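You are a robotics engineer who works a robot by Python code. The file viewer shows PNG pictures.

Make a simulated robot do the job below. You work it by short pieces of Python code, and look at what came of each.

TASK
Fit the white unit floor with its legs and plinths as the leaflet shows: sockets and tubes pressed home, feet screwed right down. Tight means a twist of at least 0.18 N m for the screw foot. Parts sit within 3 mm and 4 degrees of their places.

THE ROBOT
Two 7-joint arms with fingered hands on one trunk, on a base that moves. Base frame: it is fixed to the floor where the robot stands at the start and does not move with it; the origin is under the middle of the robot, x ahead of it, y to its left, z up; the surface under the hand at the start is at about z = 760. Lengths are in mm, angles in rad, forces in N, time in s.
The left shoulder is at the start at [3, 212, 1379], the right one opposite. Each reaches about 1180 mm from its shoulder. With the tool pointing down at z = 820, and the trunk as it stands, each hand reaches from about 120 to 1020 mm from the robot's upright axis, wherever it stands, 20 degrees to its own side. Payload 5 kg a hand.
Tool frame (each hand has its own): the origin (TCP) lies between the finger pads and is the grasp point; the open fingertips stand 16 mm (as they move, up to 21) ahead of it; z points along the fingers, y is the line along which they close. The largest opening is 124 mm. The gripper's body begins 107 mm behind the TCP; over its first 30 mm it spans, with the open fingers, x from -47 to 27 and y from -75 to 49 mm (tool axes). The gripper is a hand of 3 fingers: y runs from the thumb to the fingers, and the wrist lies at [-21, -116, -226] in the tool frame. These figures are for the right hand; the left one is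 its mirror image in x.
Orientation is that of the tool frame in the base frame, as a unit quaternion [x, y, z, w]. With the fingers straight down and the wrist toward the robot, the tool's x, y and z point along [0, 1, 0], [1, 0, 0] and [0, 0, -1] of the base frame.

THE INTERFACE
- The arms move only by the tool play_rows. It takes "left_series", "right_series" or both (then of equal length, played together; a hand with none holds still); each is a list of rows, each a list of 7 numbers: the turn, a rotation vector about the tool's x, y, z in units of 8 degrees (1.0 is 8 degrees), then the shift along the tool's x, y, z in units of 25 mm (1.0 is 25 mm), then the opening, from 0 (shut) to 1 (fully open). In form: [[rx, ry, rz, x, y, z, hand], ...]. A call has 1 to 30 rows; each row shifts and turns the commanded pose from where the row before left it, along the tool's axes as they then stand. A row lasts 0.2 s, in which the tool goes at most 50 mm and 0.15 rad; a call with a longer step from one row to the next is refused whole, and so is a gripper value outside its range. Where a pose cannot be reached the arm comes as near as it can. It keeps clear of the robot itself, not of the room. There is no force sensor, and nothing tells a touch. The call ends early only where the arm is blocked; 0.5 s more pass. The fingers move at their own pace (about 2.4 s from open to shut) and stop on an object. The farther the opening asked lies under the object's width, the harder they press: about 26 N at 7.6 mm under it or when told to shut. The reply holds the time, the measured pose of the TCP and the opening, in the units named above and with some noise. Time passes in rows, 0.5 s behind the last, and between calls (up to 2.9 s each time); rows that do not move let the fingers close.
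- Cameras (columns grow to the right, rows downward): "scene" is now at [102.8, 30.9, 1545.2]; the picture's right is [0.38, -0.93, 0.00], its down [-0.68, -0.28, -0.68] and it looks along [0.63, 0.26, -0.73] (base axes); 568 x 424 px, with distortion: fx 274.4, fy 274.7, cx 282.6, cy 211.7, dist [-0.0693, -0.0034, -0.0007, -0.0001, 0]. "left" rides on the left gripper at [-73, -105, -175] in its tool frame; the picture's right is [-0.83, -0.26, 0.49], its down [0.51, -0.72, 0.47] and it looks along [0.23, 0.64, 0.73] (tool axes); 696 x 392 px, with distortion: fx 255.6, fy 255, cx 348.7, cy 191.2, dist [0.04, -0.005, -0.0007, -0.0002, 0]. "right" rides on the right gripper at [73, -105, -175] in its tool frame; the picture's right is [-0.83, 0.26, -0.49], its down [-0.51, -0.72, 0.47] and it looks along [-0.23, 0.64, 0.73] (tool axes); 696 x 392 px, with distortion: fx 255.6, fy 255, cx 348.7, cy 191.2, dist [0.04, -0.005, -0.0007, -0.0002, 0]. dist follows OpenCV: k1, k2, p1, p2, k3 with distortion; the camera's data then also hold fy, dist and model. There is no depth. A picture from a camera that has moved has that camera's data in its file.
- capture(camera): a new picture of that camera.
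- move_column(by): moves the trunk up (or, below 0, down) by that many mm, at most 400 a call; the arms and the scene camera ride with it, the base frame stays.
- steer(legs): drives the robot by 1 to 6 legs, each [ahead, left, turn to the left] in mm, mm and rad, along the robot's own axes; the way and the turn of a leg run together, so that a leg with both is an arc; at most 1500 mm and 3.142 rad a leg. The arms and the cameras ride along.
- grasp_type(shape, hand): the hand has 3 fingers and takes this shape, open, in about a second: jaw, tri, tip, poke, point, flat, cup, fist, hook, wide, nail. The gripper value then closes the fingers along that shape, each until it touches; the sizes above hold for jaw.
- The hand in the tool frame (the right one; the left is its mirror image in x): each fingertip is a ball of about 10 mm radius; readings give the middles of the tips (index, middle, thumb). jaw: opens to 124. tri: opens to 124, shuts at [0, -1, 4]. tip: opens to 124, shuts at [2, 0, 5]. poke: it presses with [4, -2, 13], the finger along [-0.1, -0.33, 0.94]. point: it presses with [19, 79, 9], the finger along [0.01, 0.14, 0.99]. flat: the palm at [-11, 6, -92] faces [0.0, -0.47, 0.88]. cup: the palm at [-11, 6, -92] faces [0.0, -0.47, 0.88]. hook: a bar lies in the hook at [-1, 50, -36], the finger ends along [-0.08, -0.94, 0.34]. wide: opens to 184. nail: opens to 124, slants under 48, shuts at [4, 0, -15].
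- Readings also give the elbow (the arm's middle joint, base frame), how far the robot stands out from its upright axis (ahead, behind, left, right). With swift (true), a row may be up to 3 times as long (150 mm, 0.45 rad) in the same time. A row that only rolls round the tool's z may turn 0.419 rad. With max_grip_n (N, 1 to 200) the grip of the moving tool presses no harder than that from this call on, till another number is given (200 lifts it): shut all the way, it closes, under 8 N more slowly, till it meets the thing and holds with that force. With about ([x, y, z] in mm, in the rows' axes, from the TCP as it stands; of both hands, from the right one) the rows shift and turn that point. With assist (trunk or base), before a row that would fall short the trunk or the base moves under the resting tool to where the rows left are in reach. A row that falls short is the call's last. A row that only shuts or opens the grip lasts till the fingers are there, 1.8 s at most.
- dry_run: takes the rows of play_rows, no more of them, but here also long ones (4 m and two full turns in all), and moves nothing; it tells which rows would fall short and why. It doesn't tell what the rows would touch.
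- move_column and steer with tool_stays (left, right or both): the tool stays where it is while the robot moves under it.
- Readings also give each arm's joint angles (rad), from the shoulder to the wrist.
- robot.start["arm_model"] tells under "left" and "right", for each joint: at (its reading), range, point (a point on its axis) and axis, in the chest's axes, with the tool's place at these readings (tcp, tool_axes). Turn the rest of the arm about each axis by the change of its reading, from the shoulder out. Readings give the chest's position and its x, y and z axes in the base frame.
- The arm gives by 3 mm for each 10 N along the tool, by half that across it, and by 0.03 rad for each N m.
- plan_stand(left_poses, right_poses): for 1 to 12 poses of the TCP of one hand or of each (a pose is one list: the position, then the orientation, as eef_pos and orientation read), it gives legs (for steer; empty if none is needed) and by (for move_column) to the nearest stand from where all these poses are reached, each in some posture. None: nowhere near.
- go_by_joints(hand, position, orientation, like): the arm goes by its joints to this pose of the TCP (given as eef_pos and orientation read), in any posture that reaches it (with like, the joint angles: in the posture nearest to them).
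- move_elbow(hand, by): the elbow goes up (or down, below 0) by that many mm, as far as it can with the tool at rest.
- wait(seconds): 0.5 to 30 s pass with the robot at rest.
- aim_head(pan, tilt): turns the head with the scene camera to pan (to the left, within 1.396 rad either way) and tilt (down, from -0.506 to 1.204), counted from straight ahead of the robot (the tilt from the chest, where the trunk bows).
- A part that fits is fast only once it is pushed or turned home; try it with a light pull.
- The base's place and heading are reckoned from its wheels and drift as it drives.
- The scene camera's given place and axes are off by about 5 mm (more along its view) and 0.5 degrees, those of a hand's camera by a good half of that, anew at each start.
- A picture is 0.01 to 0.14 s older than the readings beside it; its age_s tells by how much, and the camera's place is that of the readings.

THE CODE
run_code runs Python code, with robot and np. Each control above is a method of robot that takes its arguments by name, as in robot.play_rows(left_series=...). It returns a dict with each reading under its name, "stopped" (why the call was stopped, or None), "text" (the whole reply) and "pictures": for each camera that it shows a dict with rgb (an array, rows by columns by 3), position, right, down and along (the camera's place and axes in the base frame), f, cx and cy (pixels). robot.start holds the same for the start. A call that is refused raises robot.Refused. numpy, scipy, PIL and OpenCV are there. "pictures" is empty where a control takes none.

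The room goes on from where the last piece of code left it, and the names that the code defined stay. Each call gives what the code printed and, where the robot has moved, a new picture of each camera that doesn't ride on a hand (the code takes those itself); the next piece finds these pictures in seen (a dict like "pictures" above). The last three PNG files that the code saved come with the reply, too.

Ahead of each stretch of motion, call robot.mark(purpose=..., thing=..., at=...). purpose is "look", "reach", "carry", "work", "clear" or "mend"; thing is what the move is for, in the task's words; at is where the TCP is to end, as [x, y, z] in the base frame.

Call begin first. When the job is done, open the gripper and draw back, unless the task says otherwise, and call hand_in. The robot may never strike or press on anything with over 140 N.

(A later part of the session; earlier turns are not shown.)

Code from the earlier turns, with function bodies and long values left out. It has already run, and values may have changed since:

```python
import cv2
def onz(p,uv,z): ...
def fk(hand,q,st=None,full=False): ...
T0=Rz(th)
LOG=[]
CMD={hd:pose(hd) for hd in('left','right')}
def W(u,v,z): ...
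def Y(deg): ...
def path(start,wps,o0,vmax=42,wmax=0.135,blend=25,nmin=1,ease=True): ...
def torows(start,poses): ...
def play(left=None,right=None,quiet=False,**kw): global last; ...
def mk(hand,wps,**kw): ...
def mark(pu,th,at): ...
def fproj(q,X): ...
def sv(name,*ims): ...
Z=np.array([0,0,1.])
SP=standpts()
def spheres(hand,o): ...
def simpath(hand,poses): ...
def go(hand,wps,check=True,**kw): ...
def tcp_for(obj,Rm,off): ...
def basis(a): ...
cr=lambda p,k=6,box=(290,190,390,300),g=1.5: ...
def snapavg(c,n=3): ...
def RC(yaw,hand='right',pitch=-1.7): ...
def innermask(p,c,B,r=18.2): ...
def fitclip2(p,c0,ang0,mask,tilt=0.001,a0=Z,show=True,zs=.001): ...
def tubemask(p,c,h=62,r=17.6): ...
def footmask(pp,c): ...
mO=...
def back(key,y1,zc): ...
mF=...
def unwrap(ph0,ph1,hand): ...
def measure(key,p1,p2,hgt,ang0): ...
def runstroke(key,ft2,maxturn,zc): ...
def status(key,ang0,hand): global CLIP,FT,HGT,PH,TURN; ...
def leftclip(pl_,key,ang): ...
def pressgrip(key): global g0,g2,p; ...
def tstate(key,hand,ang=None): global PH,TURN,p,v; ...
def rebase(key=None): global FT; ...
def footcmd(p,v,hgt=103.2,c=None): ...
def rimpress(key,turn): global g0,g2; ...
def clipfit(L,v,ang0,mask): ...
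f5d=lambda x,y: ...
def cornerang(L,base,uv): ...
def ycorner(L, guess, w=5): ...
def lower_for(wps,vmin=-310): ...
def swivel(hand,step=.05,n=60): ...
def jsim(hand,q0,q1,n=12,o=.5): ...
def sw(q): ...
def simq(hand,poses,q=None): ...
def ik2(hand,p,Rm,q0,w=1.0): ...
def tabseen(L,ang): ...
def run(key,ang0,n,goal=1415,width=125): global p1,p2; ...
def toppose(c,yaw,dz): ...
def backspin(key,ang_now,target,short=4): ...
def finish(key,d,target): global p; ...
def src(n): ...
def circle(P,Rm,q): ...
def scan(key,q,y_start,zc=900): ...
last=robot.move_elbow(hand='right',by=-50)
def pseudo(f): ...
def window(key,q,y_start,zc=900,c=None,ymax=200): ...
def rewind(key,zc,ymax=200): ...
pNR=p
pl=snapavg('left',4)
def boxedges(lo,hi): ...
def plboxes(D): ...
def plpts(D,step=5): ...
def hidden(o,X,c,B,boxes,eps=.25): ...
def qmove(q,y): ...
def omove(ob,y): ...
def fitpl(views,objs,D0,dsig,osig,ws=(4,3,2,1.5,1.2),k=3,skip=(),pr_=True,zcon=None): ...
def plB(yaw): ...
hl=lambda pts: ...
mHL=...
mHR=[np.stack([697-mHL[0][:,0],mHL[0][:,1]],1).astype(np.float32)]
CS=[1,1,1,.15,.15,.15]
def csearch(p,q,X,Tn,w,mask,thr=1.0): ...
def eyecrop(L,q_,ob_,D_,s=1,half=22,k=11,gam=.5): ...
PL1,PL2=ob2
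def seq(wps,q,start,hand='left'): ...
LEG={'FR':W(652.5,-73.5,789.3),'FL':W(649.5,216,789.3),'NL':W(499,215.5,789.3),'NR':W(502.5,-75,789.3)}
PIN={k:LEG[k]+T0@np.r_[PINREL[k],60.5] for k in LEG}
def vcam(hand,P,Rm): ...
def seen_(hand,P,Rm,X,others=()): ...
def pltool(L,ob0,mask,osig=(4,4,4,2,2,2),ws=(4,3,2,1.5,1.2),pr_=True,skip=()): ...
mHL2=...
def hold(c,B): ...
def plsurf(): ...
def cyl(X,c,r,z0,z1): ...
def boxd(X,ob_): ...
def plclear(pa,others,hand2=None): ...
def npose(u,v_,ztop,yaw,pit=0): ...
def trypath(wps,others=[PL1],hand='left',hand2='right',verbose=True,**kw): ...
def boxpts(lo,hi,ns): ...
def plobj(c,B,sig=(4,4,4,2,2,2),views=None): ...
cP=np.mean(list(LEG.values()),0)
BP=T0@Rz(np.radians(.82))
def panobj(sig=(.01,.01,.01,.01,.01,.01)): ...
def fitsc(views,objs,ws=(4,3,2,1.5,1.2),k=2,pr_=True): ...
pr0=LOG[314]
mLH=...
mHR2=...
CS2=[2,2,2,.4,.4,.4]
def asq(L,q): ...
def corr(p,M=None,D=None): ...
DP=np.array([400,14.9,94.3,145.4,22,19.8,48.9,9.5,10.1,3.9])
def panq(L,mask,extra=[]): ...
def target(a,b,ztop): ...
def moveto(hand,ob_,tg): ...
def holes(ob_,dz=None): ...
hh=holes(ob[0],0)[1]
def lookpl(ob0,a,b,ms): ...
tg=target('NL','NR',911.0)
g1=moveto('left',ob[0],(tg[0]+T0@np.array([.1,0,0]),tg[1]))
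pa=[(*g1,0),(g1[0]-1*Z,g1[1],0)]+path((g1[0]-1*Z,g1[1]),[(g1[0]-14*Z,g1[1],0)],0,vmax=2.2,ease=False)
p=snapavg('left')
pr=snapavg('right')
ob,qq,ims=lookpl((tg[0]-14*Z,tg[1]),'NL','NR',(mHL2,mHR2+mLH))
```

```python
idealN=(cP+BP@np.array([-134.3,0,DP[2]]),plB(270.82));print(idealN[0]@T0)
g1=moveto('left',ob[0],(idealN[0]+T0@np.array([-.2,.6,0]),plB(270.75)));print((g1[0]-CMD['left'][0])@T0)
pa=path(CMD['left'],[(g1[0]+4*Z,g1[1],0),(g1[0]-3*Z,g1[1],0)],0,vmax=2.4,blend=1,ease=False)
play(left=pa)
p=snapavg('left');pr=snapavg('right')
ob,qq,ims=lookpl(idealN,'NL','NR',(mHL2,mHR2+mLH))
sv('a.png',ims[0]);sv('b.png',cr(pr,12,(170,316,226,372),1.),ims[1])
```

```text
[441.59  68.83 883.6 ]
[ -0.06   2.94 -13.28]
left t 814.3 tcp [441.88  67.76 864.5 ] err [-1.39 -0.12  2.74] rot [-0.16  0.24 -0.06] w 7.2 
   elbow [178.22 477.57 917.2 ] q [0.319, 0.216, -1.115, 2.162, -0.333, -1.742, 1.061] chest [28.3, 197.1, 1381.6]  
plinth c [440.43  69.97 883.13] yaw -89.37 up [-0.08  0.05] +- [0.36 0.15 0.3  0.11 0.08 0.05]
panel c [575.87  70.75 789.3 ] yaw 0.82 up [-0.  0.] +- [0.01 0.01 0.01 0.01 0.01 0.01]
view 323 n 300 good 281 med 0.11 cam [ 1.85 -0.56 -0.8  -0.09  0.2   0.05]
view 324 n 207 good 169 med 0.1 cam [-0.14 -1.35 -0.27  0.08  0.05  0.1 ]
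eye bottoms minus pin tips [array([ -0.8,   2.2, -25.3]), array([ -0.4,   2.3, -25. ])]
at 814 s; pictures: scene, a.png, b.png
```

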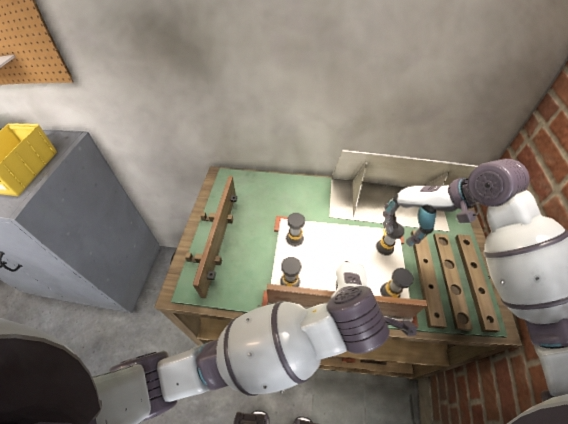

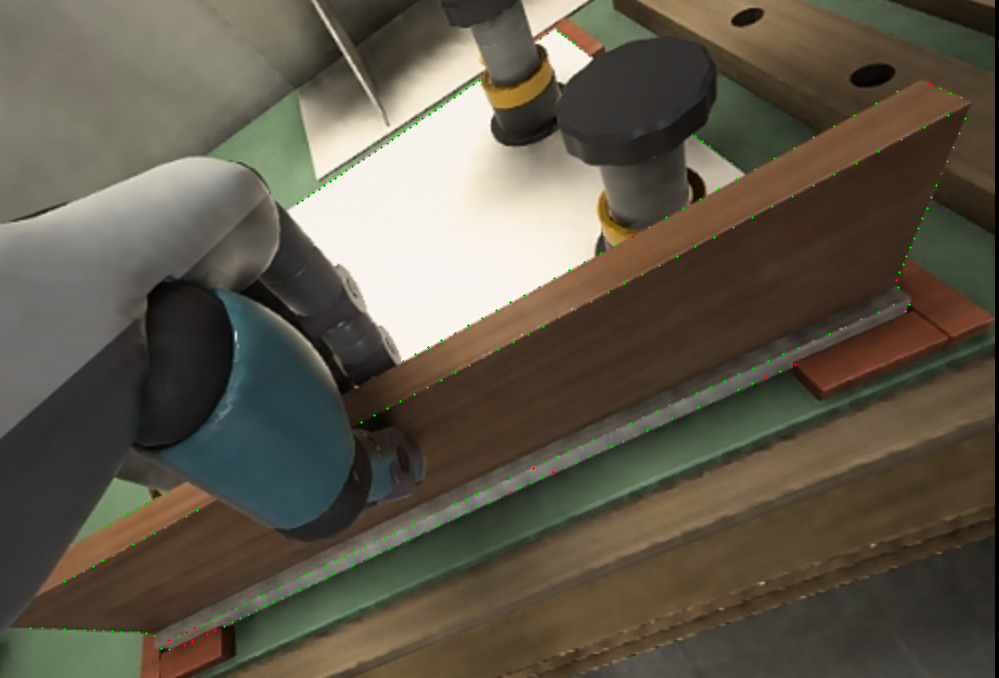

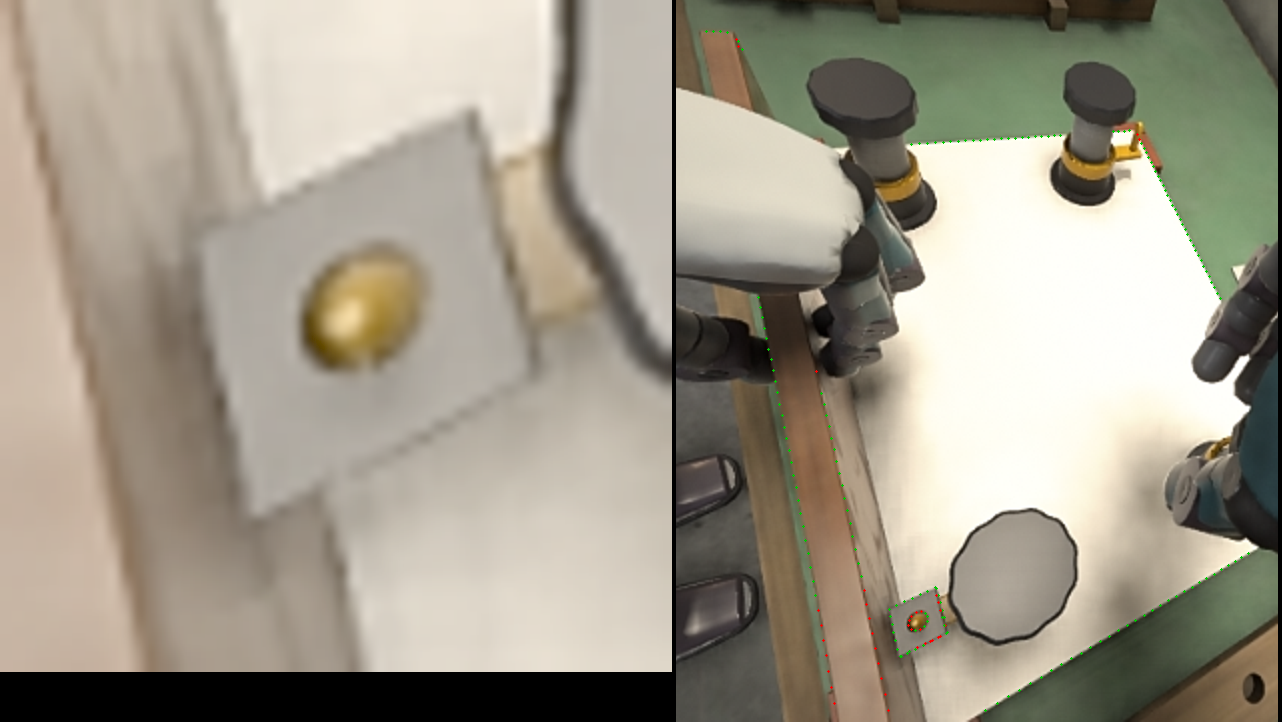

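```python
PLN=ob[0]
D_,o_,ims,_=fitpl([(LOG[244],mHR,CS),(LOG[253],mHR,CS),(LOG[67],mHR,CS),(pl,mHL,CS),(pr0,mHR2,CS)],[(PL1[0]-1*Z,PL1[1]),(PL2[0]-1*Z,PL2[1])],DP,[1e-3]*10,[3,3,3,1,.4,1],skip=(0,2),k=2)
PL1=o_[0]
qR=np.array(last['right_joint angles']);qL=np.array(last['left_joint angles'])
print('right');seq([(W(610,200,965),Y(70),.3),(W(621,459,920),Y(90.8),.3),(W(621,459,850),Y(90.8),0),(W(621,459,990),Y(90.8),0),(W(600,330,995),Y(40),0),(W(640,150,995),Y(0.8),0),(W(718,75,990),Y(.8),0),(W(718,75,899),Y(.8),0),(W(710,73,864),Y(.8),0),(W(710,73,930),Y(.8),0),(W(520,-100,1000),Y(.8),0)],qR,CMD['right'],'right')
print('left');seq([(W(443,68,915),Y(.5),.3),(W(510,200,950),Y(-5),.3),(W(540,450,960),Y(-10),.3),(W(450,720,970),Y(-10),.3)],qL,CMD['left'],'left');
```

```text
plinth 0 c [621.56 458.3  871.74] along [-1.   -0.01  0.  ] yaw -179.20 up [0.15 0.08] +- [0.55 0.54 0.54 0.1  0.07 0.07]
plinth 1 c [620.94 523.45 871.75] along [-1.   -0.01  0.  ] yaw -179.20 up [ 0.12 -0.04] +- [0.58 0.54 0.56 0.14 0.07 0.07]
view 244 n 406 good 403 med 0.1 cam [ 0.3  -0.73 -0.44 -0.01 -0.04  0.03]
view 253 n 391 good 388 med 0.1 cam [-0.06  0.52 -1.3  -0.01  0.04 -0.  ]
view 67 n 320 good 307 med 0.1 cam [-0.39 -0.46 -0.13 -0.03  0.05 -0.04]
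view 311 n 256 good 254 med 0.1 cam [ 0.33  1.14  0.51 -0.01 -0.01  0.08]
view 314 n 120 good 116 med 0.1 cam [-0.24 -0.4   1.1   0.1   0.05 -0.01]
right
[610. 200. 965.] yaw 70 el [ 297. -179.  988.] minv -312.0 q [ 0.58  0.38 -0.56  1.99  0.91 -1.51 -0.37] err 0.0 cam (54, 93) stand 133.0
[621. 459. 920.] yaw 91 el [ 377.   16. 1012.] minv -166.0 q [ 0.76 -0.02 -0.84  1.52  0.87 -1.42 -0.61] err 0.0 cam (65, 86) stand 166.0
[621. 459. 850.] yaw 91 el [358.  15. 997.] minv 14.0 q [ 0.71 -0.01 -0.86  1.42  0.86 -1.32 -0.69] err 0.0 cam (63, 87) stand 213.0
[621. 459. 990.] yaw 91 el [ 399.   22. 1033.] minv 14.0 q [ 0.83 -0.03 -0.81  1.58  0.9  -1.52 -0.54] err 0.0 cam (66, 85) stand 216.0
[600. 330. 995.] yaw 40 el [303. -43. 961.] minv -43.0 q [ 0.57  0.1  -0.71  2.03  0.33 -1.64  0.19] err 0.0 cam (5, 107) stand 255.0
[640. 150. 995.] yaw 1 el [259. -97. 945.] minv -97.0 q [ 0.46  0.2  -0.49  2.15  0.03 -1.78  0.53] err 0.0 cam (-22, 105) stand 98.0
[718.  75. 990.] yaw 1 el [ 286. -134.  967.] minv -134.0 q [ 0.53  0.27 -0.37  1.99  0.17 -1.67  0.43] err 0.0 cam (-18, 106) stand 19.0
[718.  75. 899.] yaw 1 el [ 243. -137.  948.] minv -137.0 q [ 0.43  0.28 -0.39  1.9   0.12 -1.48  0.45] err 0.0 cam (-28, 104) stand 8.0
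[710.  73. 864.] yaw 1 el [ 223. -140.  941.] minv -140.0 q [ 0.38  0.29 -0.4   1.87  0.1  -1.41  0.45] err 0.0 cam (-31, 103) stand 41.0
[710.  73. 930.] yaw 1 el [ 250. -140.  951.] minv -140.0 q [ 0.44  0.28 -0.38  1.96  0.14 -1.55  0.44] err 0.0 cam (-24, 105) stand 22.0
[ 520. -100. 1000.] yaw 1 el [  73. -276.  975.] minv -276.0 q [ 0.04  0.56  0.06  2.45  0.46 -1.64  0.38] err 0.0 cam (-11, 107) stand 32.0
left
[443.  68. 915.] yaw 0 el [203. 453. 921.] minv 453.0 q [ 0.37  0.17 -1.09  2.22 -0.29 -1.88  0.99] err 0.0 cam (-56, 92) stand 282.0
[510. 200. 950.] yaw -5 el [219. 573. 956.] minv 468.0 q [ 0.41  0.41 -0.82  2.35  0.04 -1.77  0.83] err 0.0 cam (-49, 96) stand 233.0
[540. 450. 960.] yaw -10 el [ 116.  792. 1100.] minv 594.0 q [ 0.17  0.97 -0.34  2.36  0.56 -1.3   0.66] err 0.0 cam (-50, 95) stand 239.0
[450. 720. 970.] yaw -10 el [-100.  813. 1193.] minv 807.0 q [-0.73  0.98  0.7   2.2   1.11 -0.96  0.02] err 0.0 cam (-5, 107) stand 368.0
at 814 s; pictures: none, as the robot has not moved
```

```python
def ovl(L,X,k=2,gain=1.1):
    im=np.ascontiguousarray(cr(L,k,(0,0,L['rgb'].shape[1],L['rgb'].shape[0]),gain));q=corr(L);X=X[(X-q['position'])@q['along']>60]
    for a in (fproj(q,X)+.5)*k-.5:
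        if abs(a).max()<5000: cv2.circle(im,(int(a[0]),int(a[1])),1,(255,0,0),-1)
    return im
print(SP.shape,SP.min(0),SP.max(0));SPw=SP@T0.T
sv('a.png',ovl(LOG[313],SPw));sv('b.png',ovl(LOG[314],SPw))
A_=spheres('right',0);print(A_.round())
for P_ in(W(718,75,899),W(710.5,73,892),W(710.5,73,930),W(710.5,73,864)):
    Wp=(A_[:,:3]@Y(.8).T+P_)@T0;d=np.linalg.norm(Wp[:,None]-SP[None],axis=2)-A_[:,3:4];i,j=np.unravel_index(d.argmin(),d.shape);print(P_@T0,d.min().round(),A_[i].round(),SP[j].round())
```

```text
(1550, 3) [ 763. -315.  776.] [ 932.  103. 1037.]
[[   8.   10.    4.   11.]
 [ -16.   10.    4.   11.]
 [   0.  -10.    2.   11.]
 [  -4.   40.  -40.   20.]
 [   0.  -26.  -40.   20.]
 [  -5.   45.  -80.   28.]
 [   0.  -45.  -90.   30.]
 [ -10.  -15. -120.   45.]
 [ -15.  -55. -150.   45.]
 [ -21.  -83. -182.   50.]
 [ -21. -116. -226.   75.]
 [  73. -105. -175.   30.]]
[718.  75. 899.] 29.0 [ -5.  45. -80.  28.] [ 814.   68. 1004.]
[710.5  73.  892. ] 39.0 [ -5.  45. -80.  28.] [ 814.   68. 1004.]
[710.5  73.  930. ] 21.0 [ -5.  45. -80.  28.] [ 797.   68. 1037.]
[710.5  73.  864. ] 41.0 [ -5.  45. -80.  28.] [808.  25. 934.]
at 814 s; pictures: a.png, b.png
```

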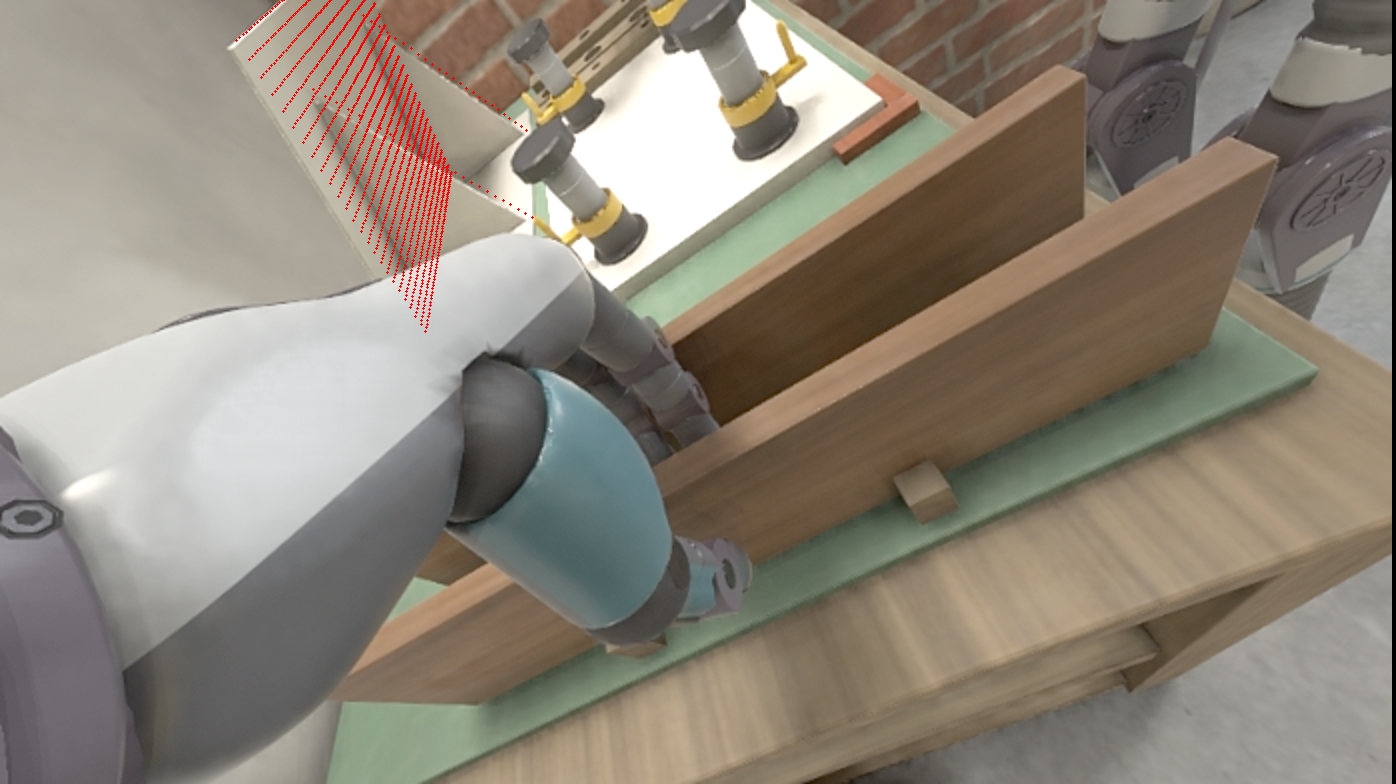

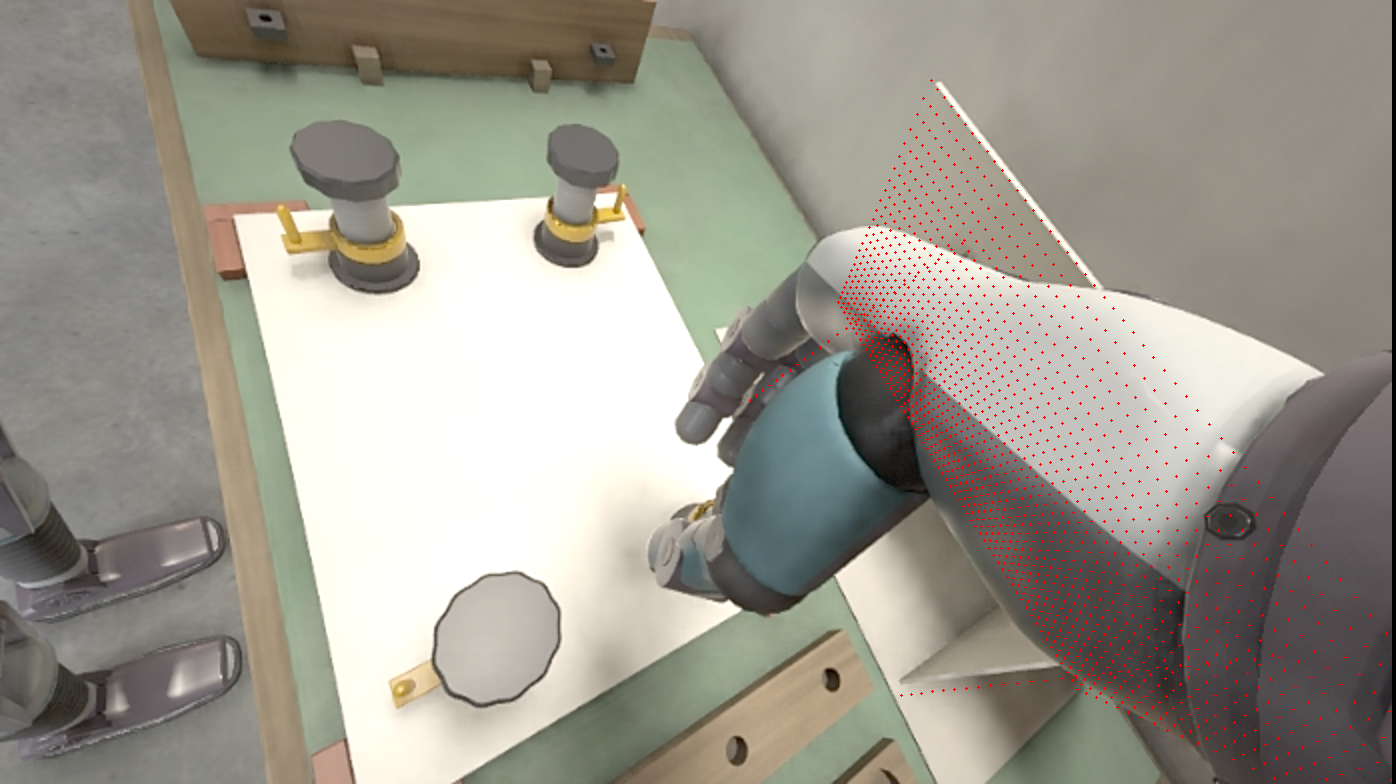

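```python
rebase()
P0,R0=CMD['left'];parkL=(W(450,720,980),Y(-10),.3)
paL0=[(P0+2.5*Z,R0,0),(P0+2.5*Z,R0,.26)]
paL=path((P0+2.5*Z,R0),[(P0+58*Z,R0,.28),(W(510,200,955),Y(-5),.3),(W(545,450,968),Y(-10),.3),parkL],.26,vmax=42,blend=16)
RgR=RC(90.8,pitch=-.6);gR=tcp_for(PL1[0],RgR,[-1.8,-1,-21]);print(gR@T0)
paR=mk('right',[(W(610,200,965),Y(70),.3),(gR+75*Z,RgR,.3),(gR,RgR,.3)],vmax=38,blend=22)
lag=7;paR=[(*CMD['right'],.3)]*lag+paR;n=max(len(paL),len(paR));paL+=[paL[-1]]*(n-len(paL));paR+=[paR[-1]]*(n-len(paR));print(n)
sL=simpath('left',paL);sR=simpath('right',paR)
def body(hand,ps,q):
    A_=spheres(hand,ps[2]);Wp=np.c_[A_[:,:3]@ps[1].T+ps[0],A_[:,3]];pts=fk(hand,q,full=True)[2]
    return np.vstack([Wp]+[np.r_[pts[3]+(pts[5]-pts[3])*s,75][None] for s in np.linspace(0,1,9)])
dd=[]
for a,b,x,y in zip(paL,paR,sL,sR):
    A_,B_=body('left',a,x[3:10]),body('right',b,y[3:10]);dd.append((np.linalg.norm(A_[:,None,:3]-B_[None,:,:3],axis=2)-A_[:,3:4]-B_[:,3]).min())
print(np.round(dd));print('q6 left',sL[:,8].min(),[ (a[0]@T0).round() for a in paL[:4]])
print(robot.dry_run(left_series=torows(CMD['left'],paL),right_series=torows(CMD['right'],paR))['text'][:300])
```

```text
right 25 shift [ 0.3  -0.67  0.51] rot [-0.1   0.02  0.06] res [0.13 0.16 0.13] per tip 0.35
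[619.75 459.49 850.75]
24
sim: elbow v 463.0 842.0 z 919.0 1187.0 end elbow [-100.  807. 1181.] q [-0.69  0.95  0.71  2.21  1.12 -1.02  0.  ] err 0.0 stand 236.0
sim: elbow v -320.0 14.0 z 986.0 1025.0 end elbow [356.  13. 995.] q [ 0.71 -0.01 -0.86  1.43  0.86 -1.31 -0.7 ] err 0.0 stand 132.0
[118. 122. 134. 147. 168. 199. 237. 262. 262. 261. 262. 263. 265. 269. 273. 279. 285. 292. 279. 246. 213. 199. 207. 212.]
q6 left -1.85945467049164 [array([443.,  68., 885.]), array([447.,  75., 920.]), array([464., 110., 931.]), array([483., 146., 941.])]
every row is in reach
left fingertips at the last pose, as now bent (base frame): [[380.0, 756.0, 974.0], [383.0, 779.0, 974.0], [352.0, 765.0, 976.0]]
right fingertips at the last pose, as now bent (base frame): [[554.0, 551.0, 847.0], [578.0, 555.0, 847.0], [570.0, 494.0, 848.0]]
at 814 s; pictures: scene
```

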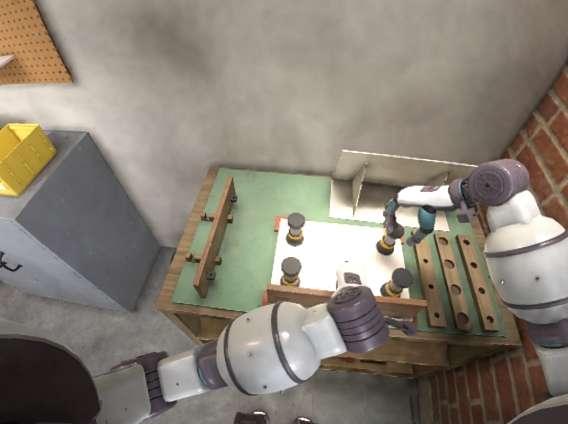

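```python
paL=path((P0+2.5*Z,R0),[(P0+62*Z,R0,.28),(W(510,200,957),Y(-5),.3),(W(545,450,968),Y(-10),.3),parkL],.26,vmax=42,blend=14)
mark("clear","plinth",parkL[0])
play(left=paL0,quiet=True)
assert last['left_width']>26
play(left=paL)
pr=snapavg('right',4);p=snapavg('left',3)
ob,qq,ims=fitsc([(pr,mHR2,CS2)],[plobj(*PLN,sig=(3,3,.3,1,.3,1)),panobj()],ws=(4,3,2,1.5,1.2,1.2))
sv('a.png',cr(pr,2,(0,0,696,392),1.1));sv('b.png',np.hstack([cr(pr,10,(115,80,185,150),1.2),cr(pr,10,(165,305,235,375),1.)]));sv('c.png',cr(p,2,(0,0,696,392),1.1))
```

```text
left t 820.3 tcp [449.81 722.62 979.7 ] err [-0.19  2.62 -0.3 ] rot [-0.07  0.09  0.  ] w 35.5 
   elbow [-100.8  813.5 1187.5] q [-0.719, 0.97, 0.719, 2.204, 1.131, -0.993, 0.014] chest [28.8, 197.0, 1381.5]  
plinth c [440.31  70.36 883.01] yaw -89.29 up [-0.04  0.08] +- [0.37 0.49 0.27 0.13 0.13 0.08]
panel c [575.88  70.75 789.3 ] yaw 0.82 up [ 0. -0.] +- [0.01 0.01 0.01 0.01 0.01 0.01]
view 325 n 339 good 292 med 0.11 cam [-0.41 -0.12  0.65 -0.08  0.03  0.1 ]
at 820 s; pictures: scene, a.png, b.png, c.png
```

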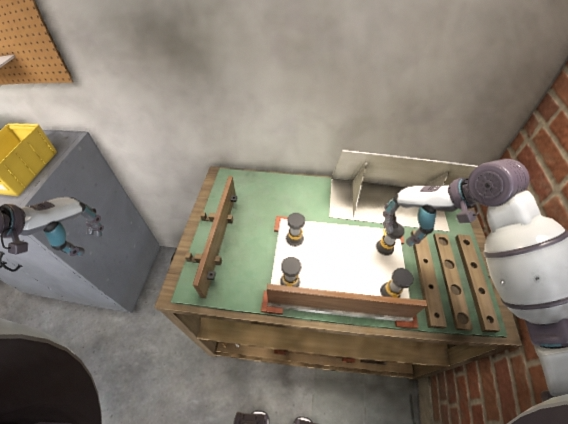

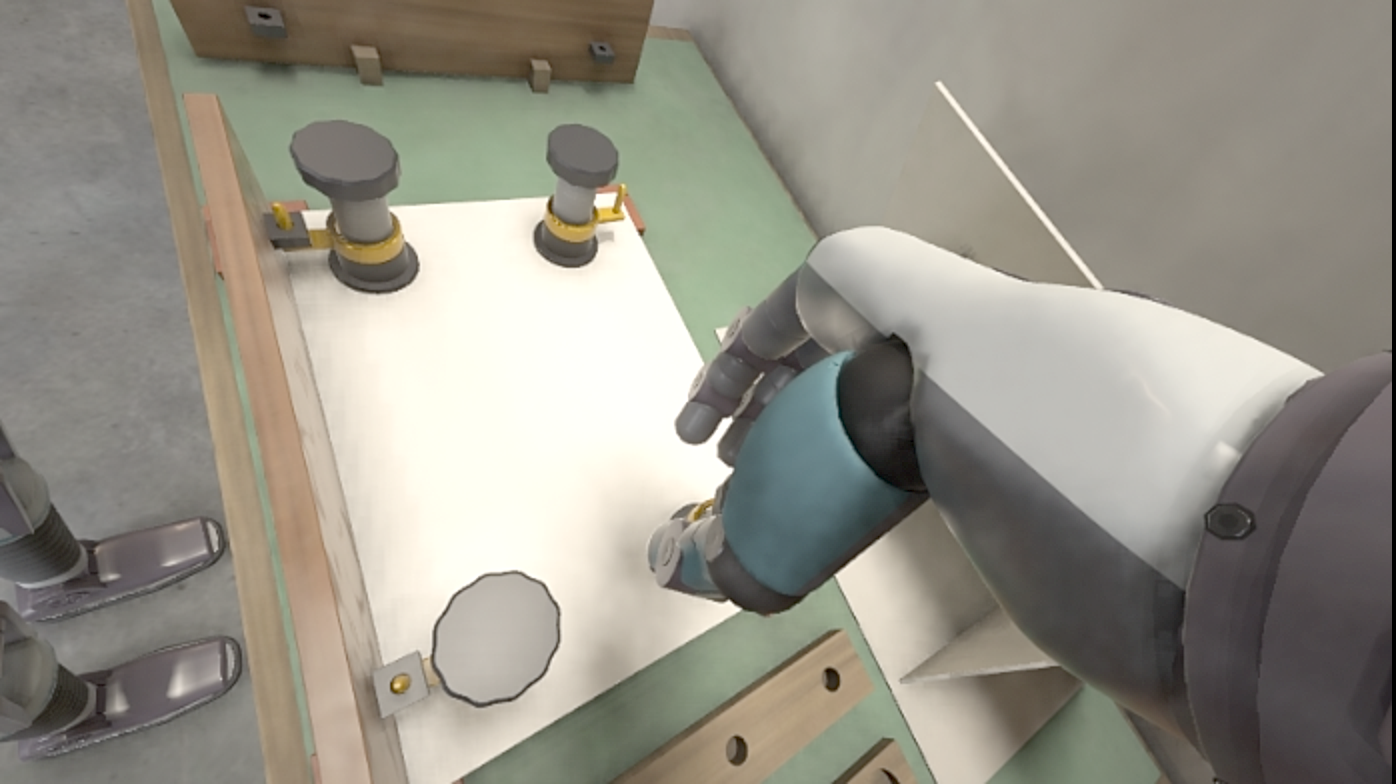

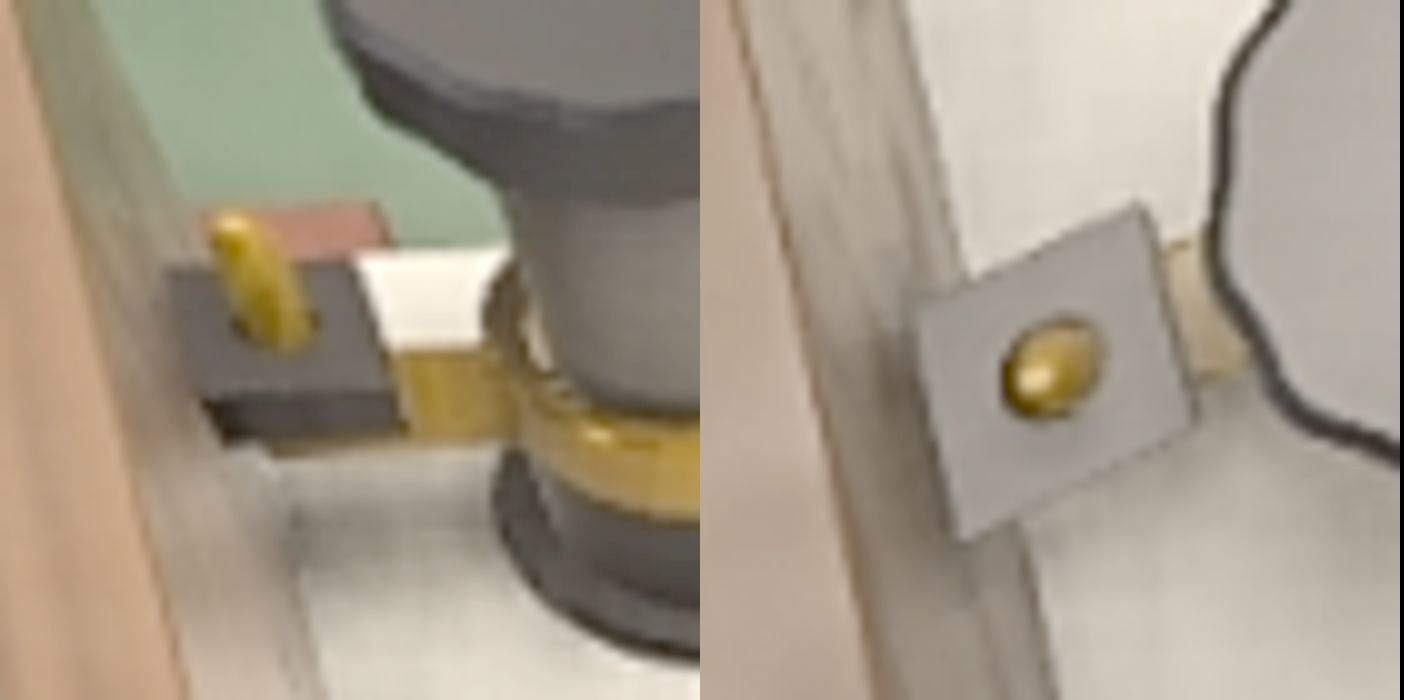

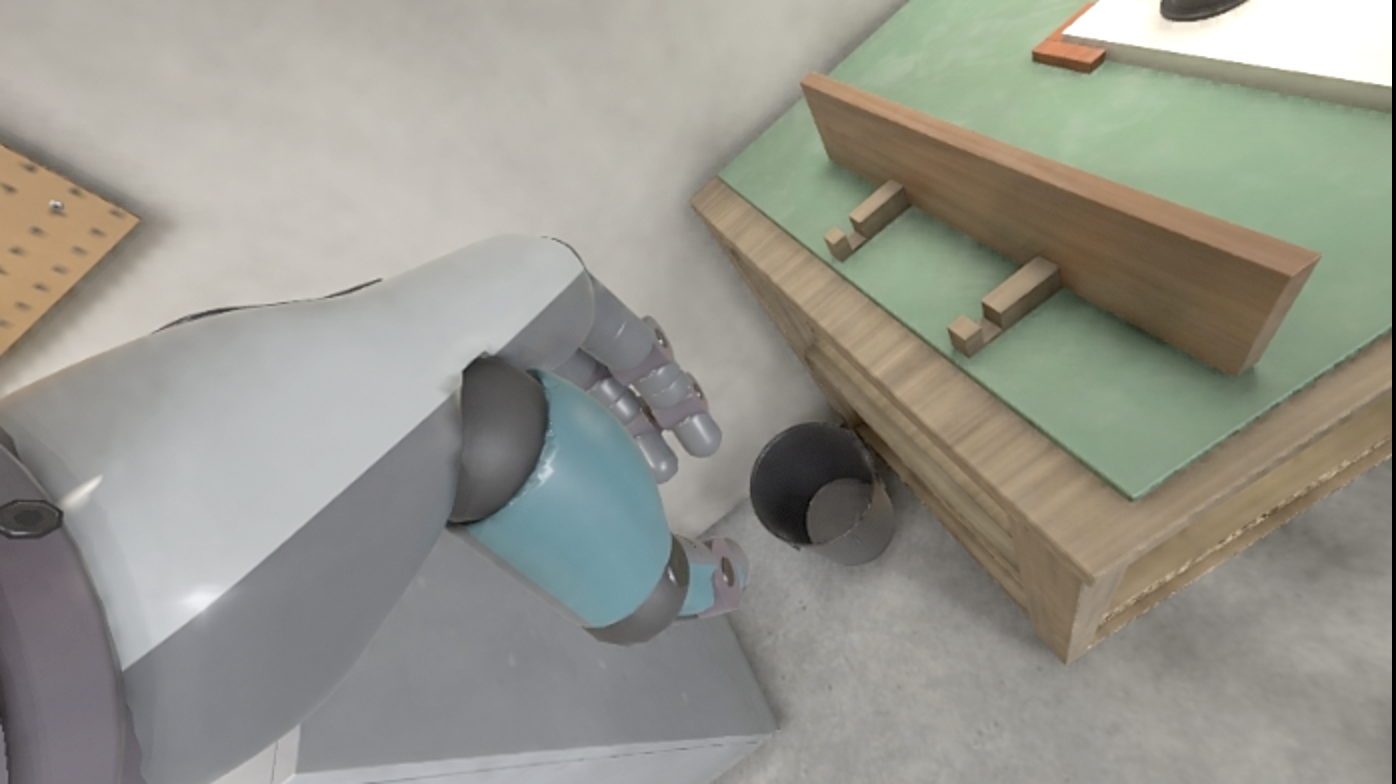

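```python
PLN=ob[0]
mark("reach","plinth",gR)
go('right',[(W(610,200,965),Y(70),.3),(gR+85*Z,RgR,.3),(gR+30*Z,RgR,.3)],vmax=38,blend=22)
pr=snapavg('right');p=snapavg('left')
t=pltool(pr,PL1,mHR2,osig=(3,3,1,.5,.3,.5),ws=(4,3,2,1.5,1.2))
sv('a.png',cr(pr,2,(0,0,696,392),1.2));sv('b.png',t['im'])
```

```text
sim: elbow v -313.0 13.0 z 987.0 1020.0 end elbow [ 364.   13. 1001.] q [ 0.73 -0.01 -0.85  1.47  0.87 -1.36 -0.66] err 0.0 stand 132.0
right t 824.2 tcp [619.22 459.33 881.2 ] err [-0.53 -0.16  0.45] rot [-0.14 -0.03 -0.11] w 38.6 
   elbow [ 387.02   -5.85 1019.1 ] q [0.803, 0.045, -0.955, 1.477, 0.948, -1.286, -0.593] chest [29.9, 197.9, 1381.5]  
plinth 0 c [619.9  459.47 871.61] along [-1.   -0.01  0.  ] yaw -179.42 up [0.05 0.06] +- [0.15 0.07 0.1  0.05 0.06 0.03]
view 327 n 292 good 284 med 0.1 cam [ 0. -0.  0. -0.  0.  0.]
in tool [-1.76 -1.33 10.11] x [ 1.  0. -0.] up [-0.04  0.51]
at 824 s; pictures: scene, a.png, b.png
```

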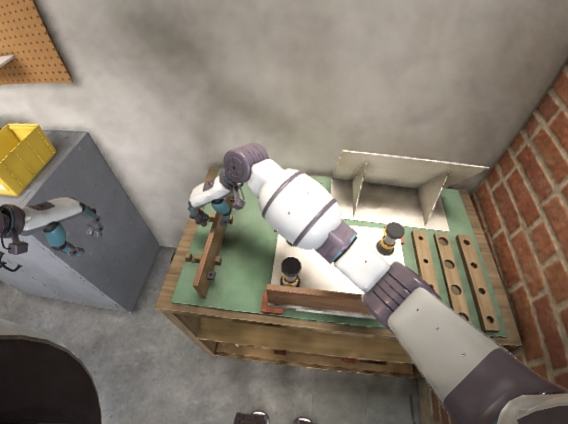

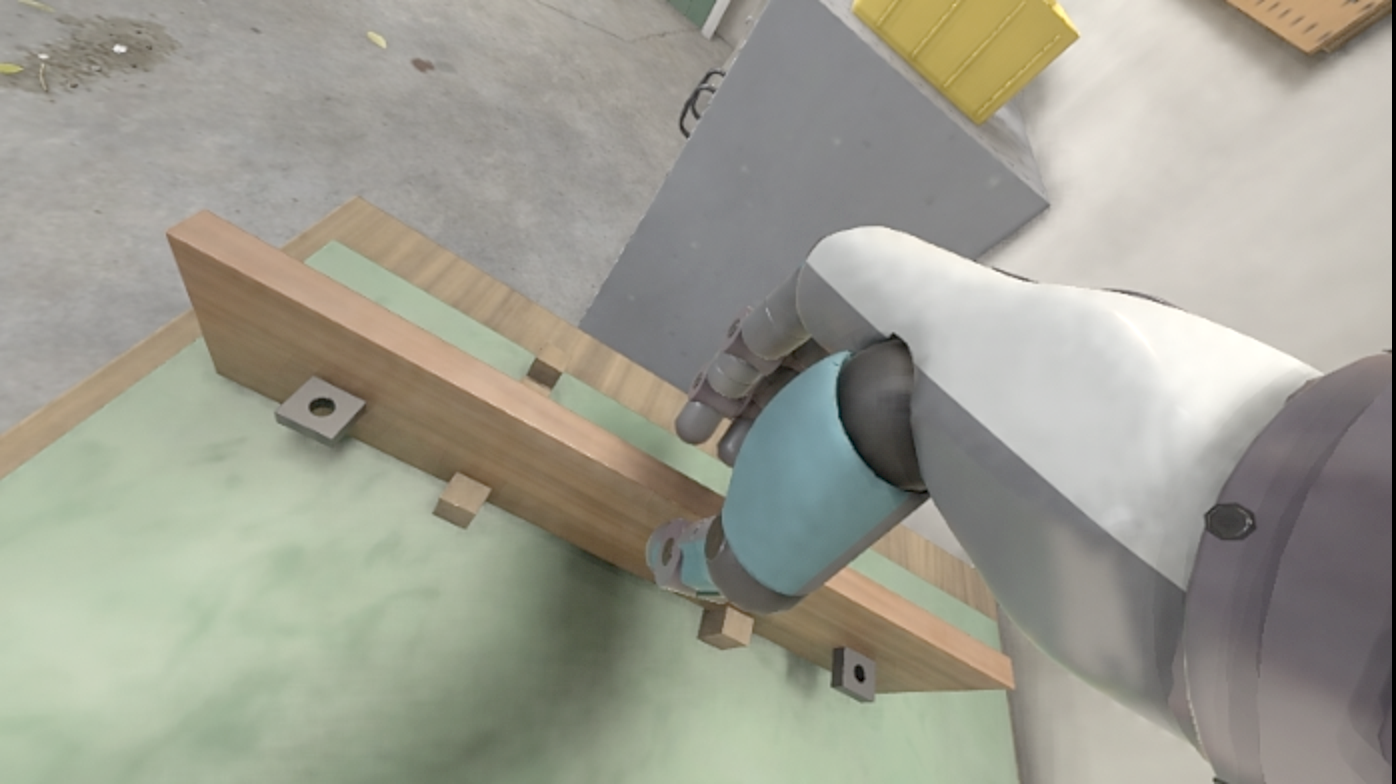

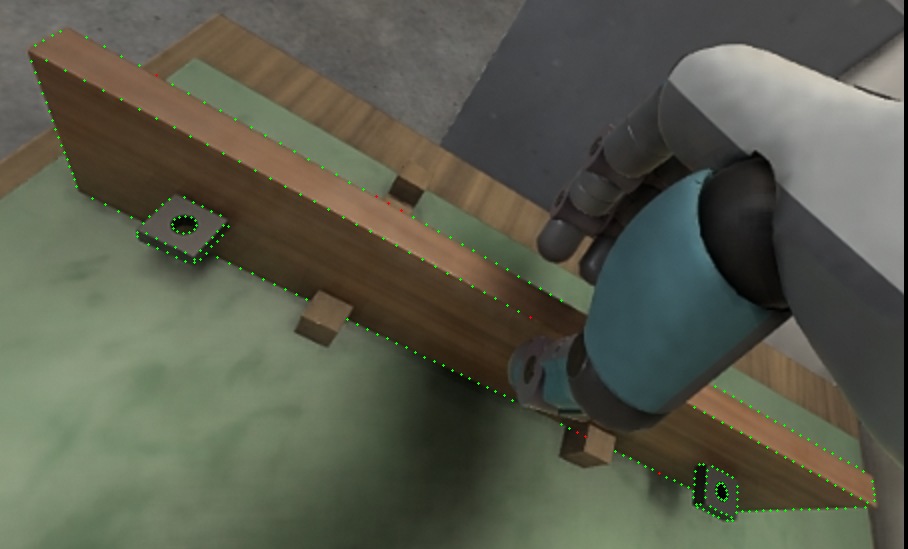

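```python
P0,R0=CMD['right'];g_=P0-31*Z+R0@np.array([0,-.8,0])
play(right=mk('right',[(g_,R0,.3)],vmax=16)+[(g_,R0,0)],max_grip_n=200,quiet=True)
mark("carry","plinth",W(710,73,864))
play(right=mk('right',[(g_+34*Z,R0,0)],vmax=9))
pr=snapavg('right')
mHR3=[np.stack([697-mHL2[0][:,0],mHL2[0][:,1]],1).astype(np.float32)]
t=pltool(pr,(t['c']+34*Z,t['B']),mHR3,osig=(3,2,2,2,2,1),ws=(5,4,3,2,1.5,1.2))
sv('a.png',t['im']);print(last['right_fingertips'])
```

```text
right t 828.3 tcp [620.47 459.7  883.3 ] err [ 0.71  1.01 -0.44] rot [-0.14 -0.03 -0.11] w 10.0 
   elbow [ 390.51  -11.76 1020.  ] q [0.805, 0.049, -0.953, 1.482, 0.949, -1.29, -0.593] chest [30.4, 198.1, 1381.5]  
plinth 0 c [622.51 457.96 905.59] along [-1.   -0.01  0.  ] yaw -179.71 up [0.08 0.07] +- [0.13 0.07 0.08 0.05 0.05 0.03]
view 329 n 258 good 251 med 0.1 cam [-0.  0.  0.  0.  0.  0.]
in tool [ -2.18  -0.31 -21.79] x [ 1.    0.01 -0.  ] up [-0.07  0.61]
[[8.3, 11.9, 4.4], [-15.0, 13.0, 3.8], [0.5, -16.6, 2.9]]
at 828 s; pictures: scene, a.png
```

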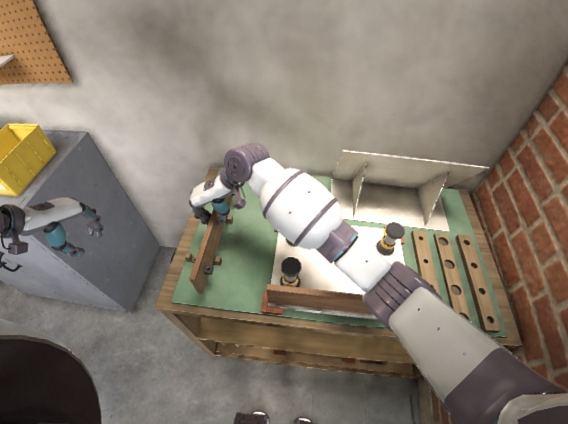

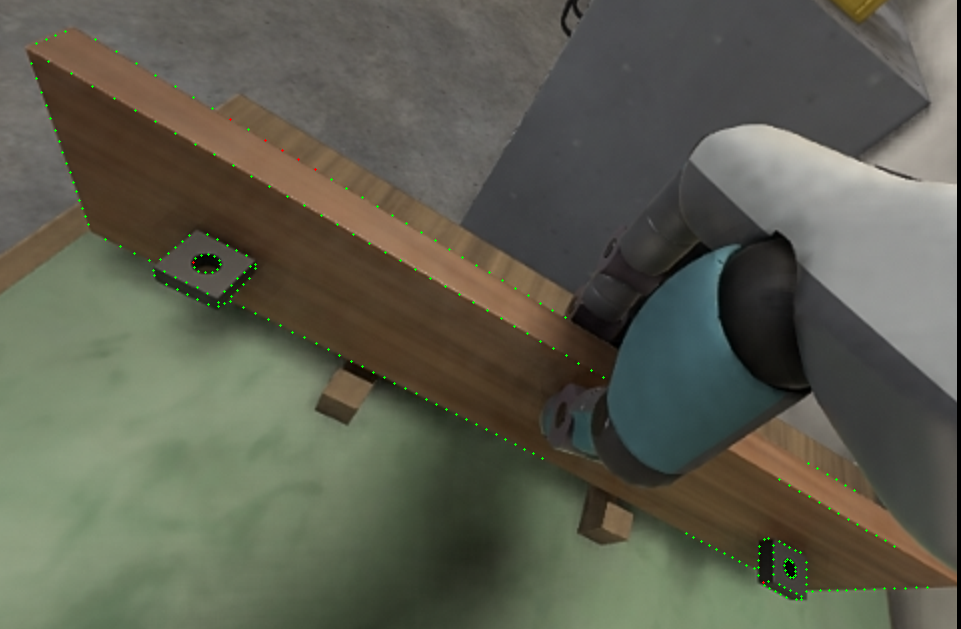

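```python
ct=t['ct'].copy();Bt=t['Bt'].copy()
for k_ in('FR','FL'):
    out=[]
    for i in range(170,len(LOG)):
        L=LOG[i]
        if L['cam']=='scene': continue
        q_=corr(L);good=True;X=PIN[k_]-20*Z;d=X-q_['position']
        if d@q_['along']<60: continue
        uv=fproj(q_,X)[0];mg=min(uv[0],696-uv[0],uv[1],392-uv[1],-cv2.pointPolygonTest((mHR2 if L['cam']=='right' else mHL)[0],(float(uv[0]),float(uv[1])),True))
        for b in LEG.values():
            for z,r in((894.5,26.5),(884,26.5),(860,16),(840,16)):
                t_=(z-q_['position'][2])/d[2];mg=min(mg,(np.linalg.norm((q_['position']+d*t_-b)[:2])-r)*2)
        if mg>3: out.append((i,L['cam'][0],round(L['st']['clock']),(d@T0).round().astype(int).tolist(),round(mg)))
    print(k_,len(out));print([o for o in out if np.linalg.norm(o[3])<420])
```

```text
FR 38
[(170, 'r', 359, [44, -131, -239], 37), (171, 'r', 360, [43, -131, -239], 37), (172, 'r', 362, [44, -130, -280], 33), (200, 'r', 462, [100, -169, -241], 13), (211, 'r', 492, [234, 129, -236], 6), (262, 'r', 661, [173, -133, -254], 8), (263, 'r', 662, [174, -133, -255], 7), (264, 'r', 662, [174, -133, -256], 7), (266, 'r', 670, [186, -128, -253], 5), (268, 'r', 676, [185, -127, -251], 5), (270, 'r', 682, [187, -130, -250], 7), (272, 'r', 689, [186, -129, -250], 6), (274, 'r', 695, [186, -128, -248], 6), (276, 'r', 702, [187, -126, -248], 6), (278, 'r', 708, [186, -128, -249], 6), (280, 'r', 714, [187, -130, -249], 7), (282, 'r', 720, [186, -128, -245], 7), (284, 'r', 727, [194, -129, -245], 7), (286, 'r', 733, [195, -129, -244], 8), (288, 'r', 740, [196, -129, -245], 7), (292, 'r', 750, [196, -128, -243], 8), (294, 'r', 756, [192, -128, -242], 8), (296, 'r', 763, [192, -129, -242], 8), (298, 'r', 769, [190, -129, -240], 8), (300, 'r', 776, [190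, -129, -241], 8), (302, 'r', 782, [189, -129, -239], 9), (308, 'r', 791, [252, -119, -239], 7)]
FL 58
[(175, 'r', 371, [106, 116, -267], 7), (177, 'r', 376, [67, -133, -254], 29), (178, 'r', 377, [69, -132, -255], 28), (179, 'r', 379, [67, -135, -254], 29), (181, 'r', 387, [92, -121, -251], 18), (183, 'r', 396, [99, -118, -251], 15), (185, 'r', 404, [99, -117, -249], 15), (187, 'r', 412, [99, -116, -250], 15), (189, 'r', 420, [107, -115, -247], 12), (191, 'r', 428, [106, -115, -246], 13), (193, 'r', 436, [106, -115, -244], 13), (195, 'r', 444, [95, -119, -244], 17), (197, 'r', 453, [95, -119, -241], 17), (206, 'r', 480, [123, -101, -242], 4), (207, 'r', 481, [98, -117, -242], 16), (220, 'r', 525, [258, -113, -251], 6), (222, 'r', 532, [258, -112, -250], 5), (224, 'r', 541, [262, -110, -250], 4), (226, 'r', 549, [266, -108, -248], 3), (228, 'r', 557, [263, -109, -246], 4), (233, 'r', 575, [248, 123, -245], 3), (237, 'r', 591, [245, 124, -243], 4), (239, 'r', 599, [246, 124, -241], 4), (307, 'r', 790, [268, 184, -239], 12), (309, 'r', 793, [279, 195, -242], 11)]
at 828 s; pictures: none, as the robot has not moved
```

```python
ims=[]
for i,k_ in((200,'FR'),(211,'FR'),(276,'FR'),(302,'FR'),(308,'FR'),(224,'FL'),(237,'FL'),(307,'FL'),(309,'FL'),(325,'FL'),(310,'FL')):
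    L=LOG[i];ms=mHR2+(mO if L['st']['right_width']>55 else mF if i!=325 else [])
    Lq,im=panq(L,ms)
    rr,im=fitclip2(Lq,LEG[k_]+38.3*Z,2.3+np.degrees(.108),ms+[tubemask(Lq,LEG[k_]+28*Z),innermask(Lq,LEG[k_]+38.3*Z,basis(Z)),footmask(Lq,np.r_[LEG[k_][:2],892.6])]);ims.append(cv2.resize(im,None,fx=.55,fy=.55,interpolation=cv2.INTER_AREA))
sv('a.png',*ims[:5]);sv('b.png',*ims[5:])
```

```text
code80:11: RuntimeWarning: invalid value encountered in cast
  for pl in(mask or []): cv2.fillPoly(m,[np.round(pl).astype(np.int32)],0)
view 200 c [615.3  -57.21 827.6 ] tilt [0. 0.] ang -150.1 grow 0.60 pin [579.16 -78.01]
view 211 c [653.6  -72.42 827.6 ] tilt [0. 0.] ang 4.8 grow -0.60 pin [695.16 -68.92]
view 276 c [654.09 -73.53 827.6 ] tilt [0. 0.] ang 2.9 grow -0.39 pin [695.74 -71.39]
view 302 c [654.24 -73.41 827.6 ] tilt [0. 0.] ang 3.0 grow -0.45 pin [695.88 -71.2 ]
view 308 c [654.02 -73.66 827.6 ] tilt [0. 0.] ang 3.9 grow -0.12 pin [695.62 -70.83]
view 224 c [648.22 216.98 827.6 ] tilt [0. 0.] ang 3.4 grow -0.60 pin [689.85 219.47]
view 237 c [649.07 216.54 827.6 ] tilt [0. 0.] ang 3.1 grow -0.60 pin [690.71 218.82]
view 307 c [650.43 218.15 827.6 ] tilt [0. 0.] ang 2.7 grow 0.60 pin [692.08 220.15]
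view 309 c [650.3  217.11 827.6 ] tilt [0. 0.] ang 2.9 grow -0.34 pin [691.95 219.22]
view 325 c [650.93 217.35 827.6 ] tilt [0. 0.] ang 4.2 grow -0.27 pin [692.52 220.4 ]
view 310 c [650.16 217.19 827.6 ] tilt [0. 0.] ang 3.6 grow -0.21 pin [691.78 219.78]
at 828 s; pictures: a.png, b.png
```

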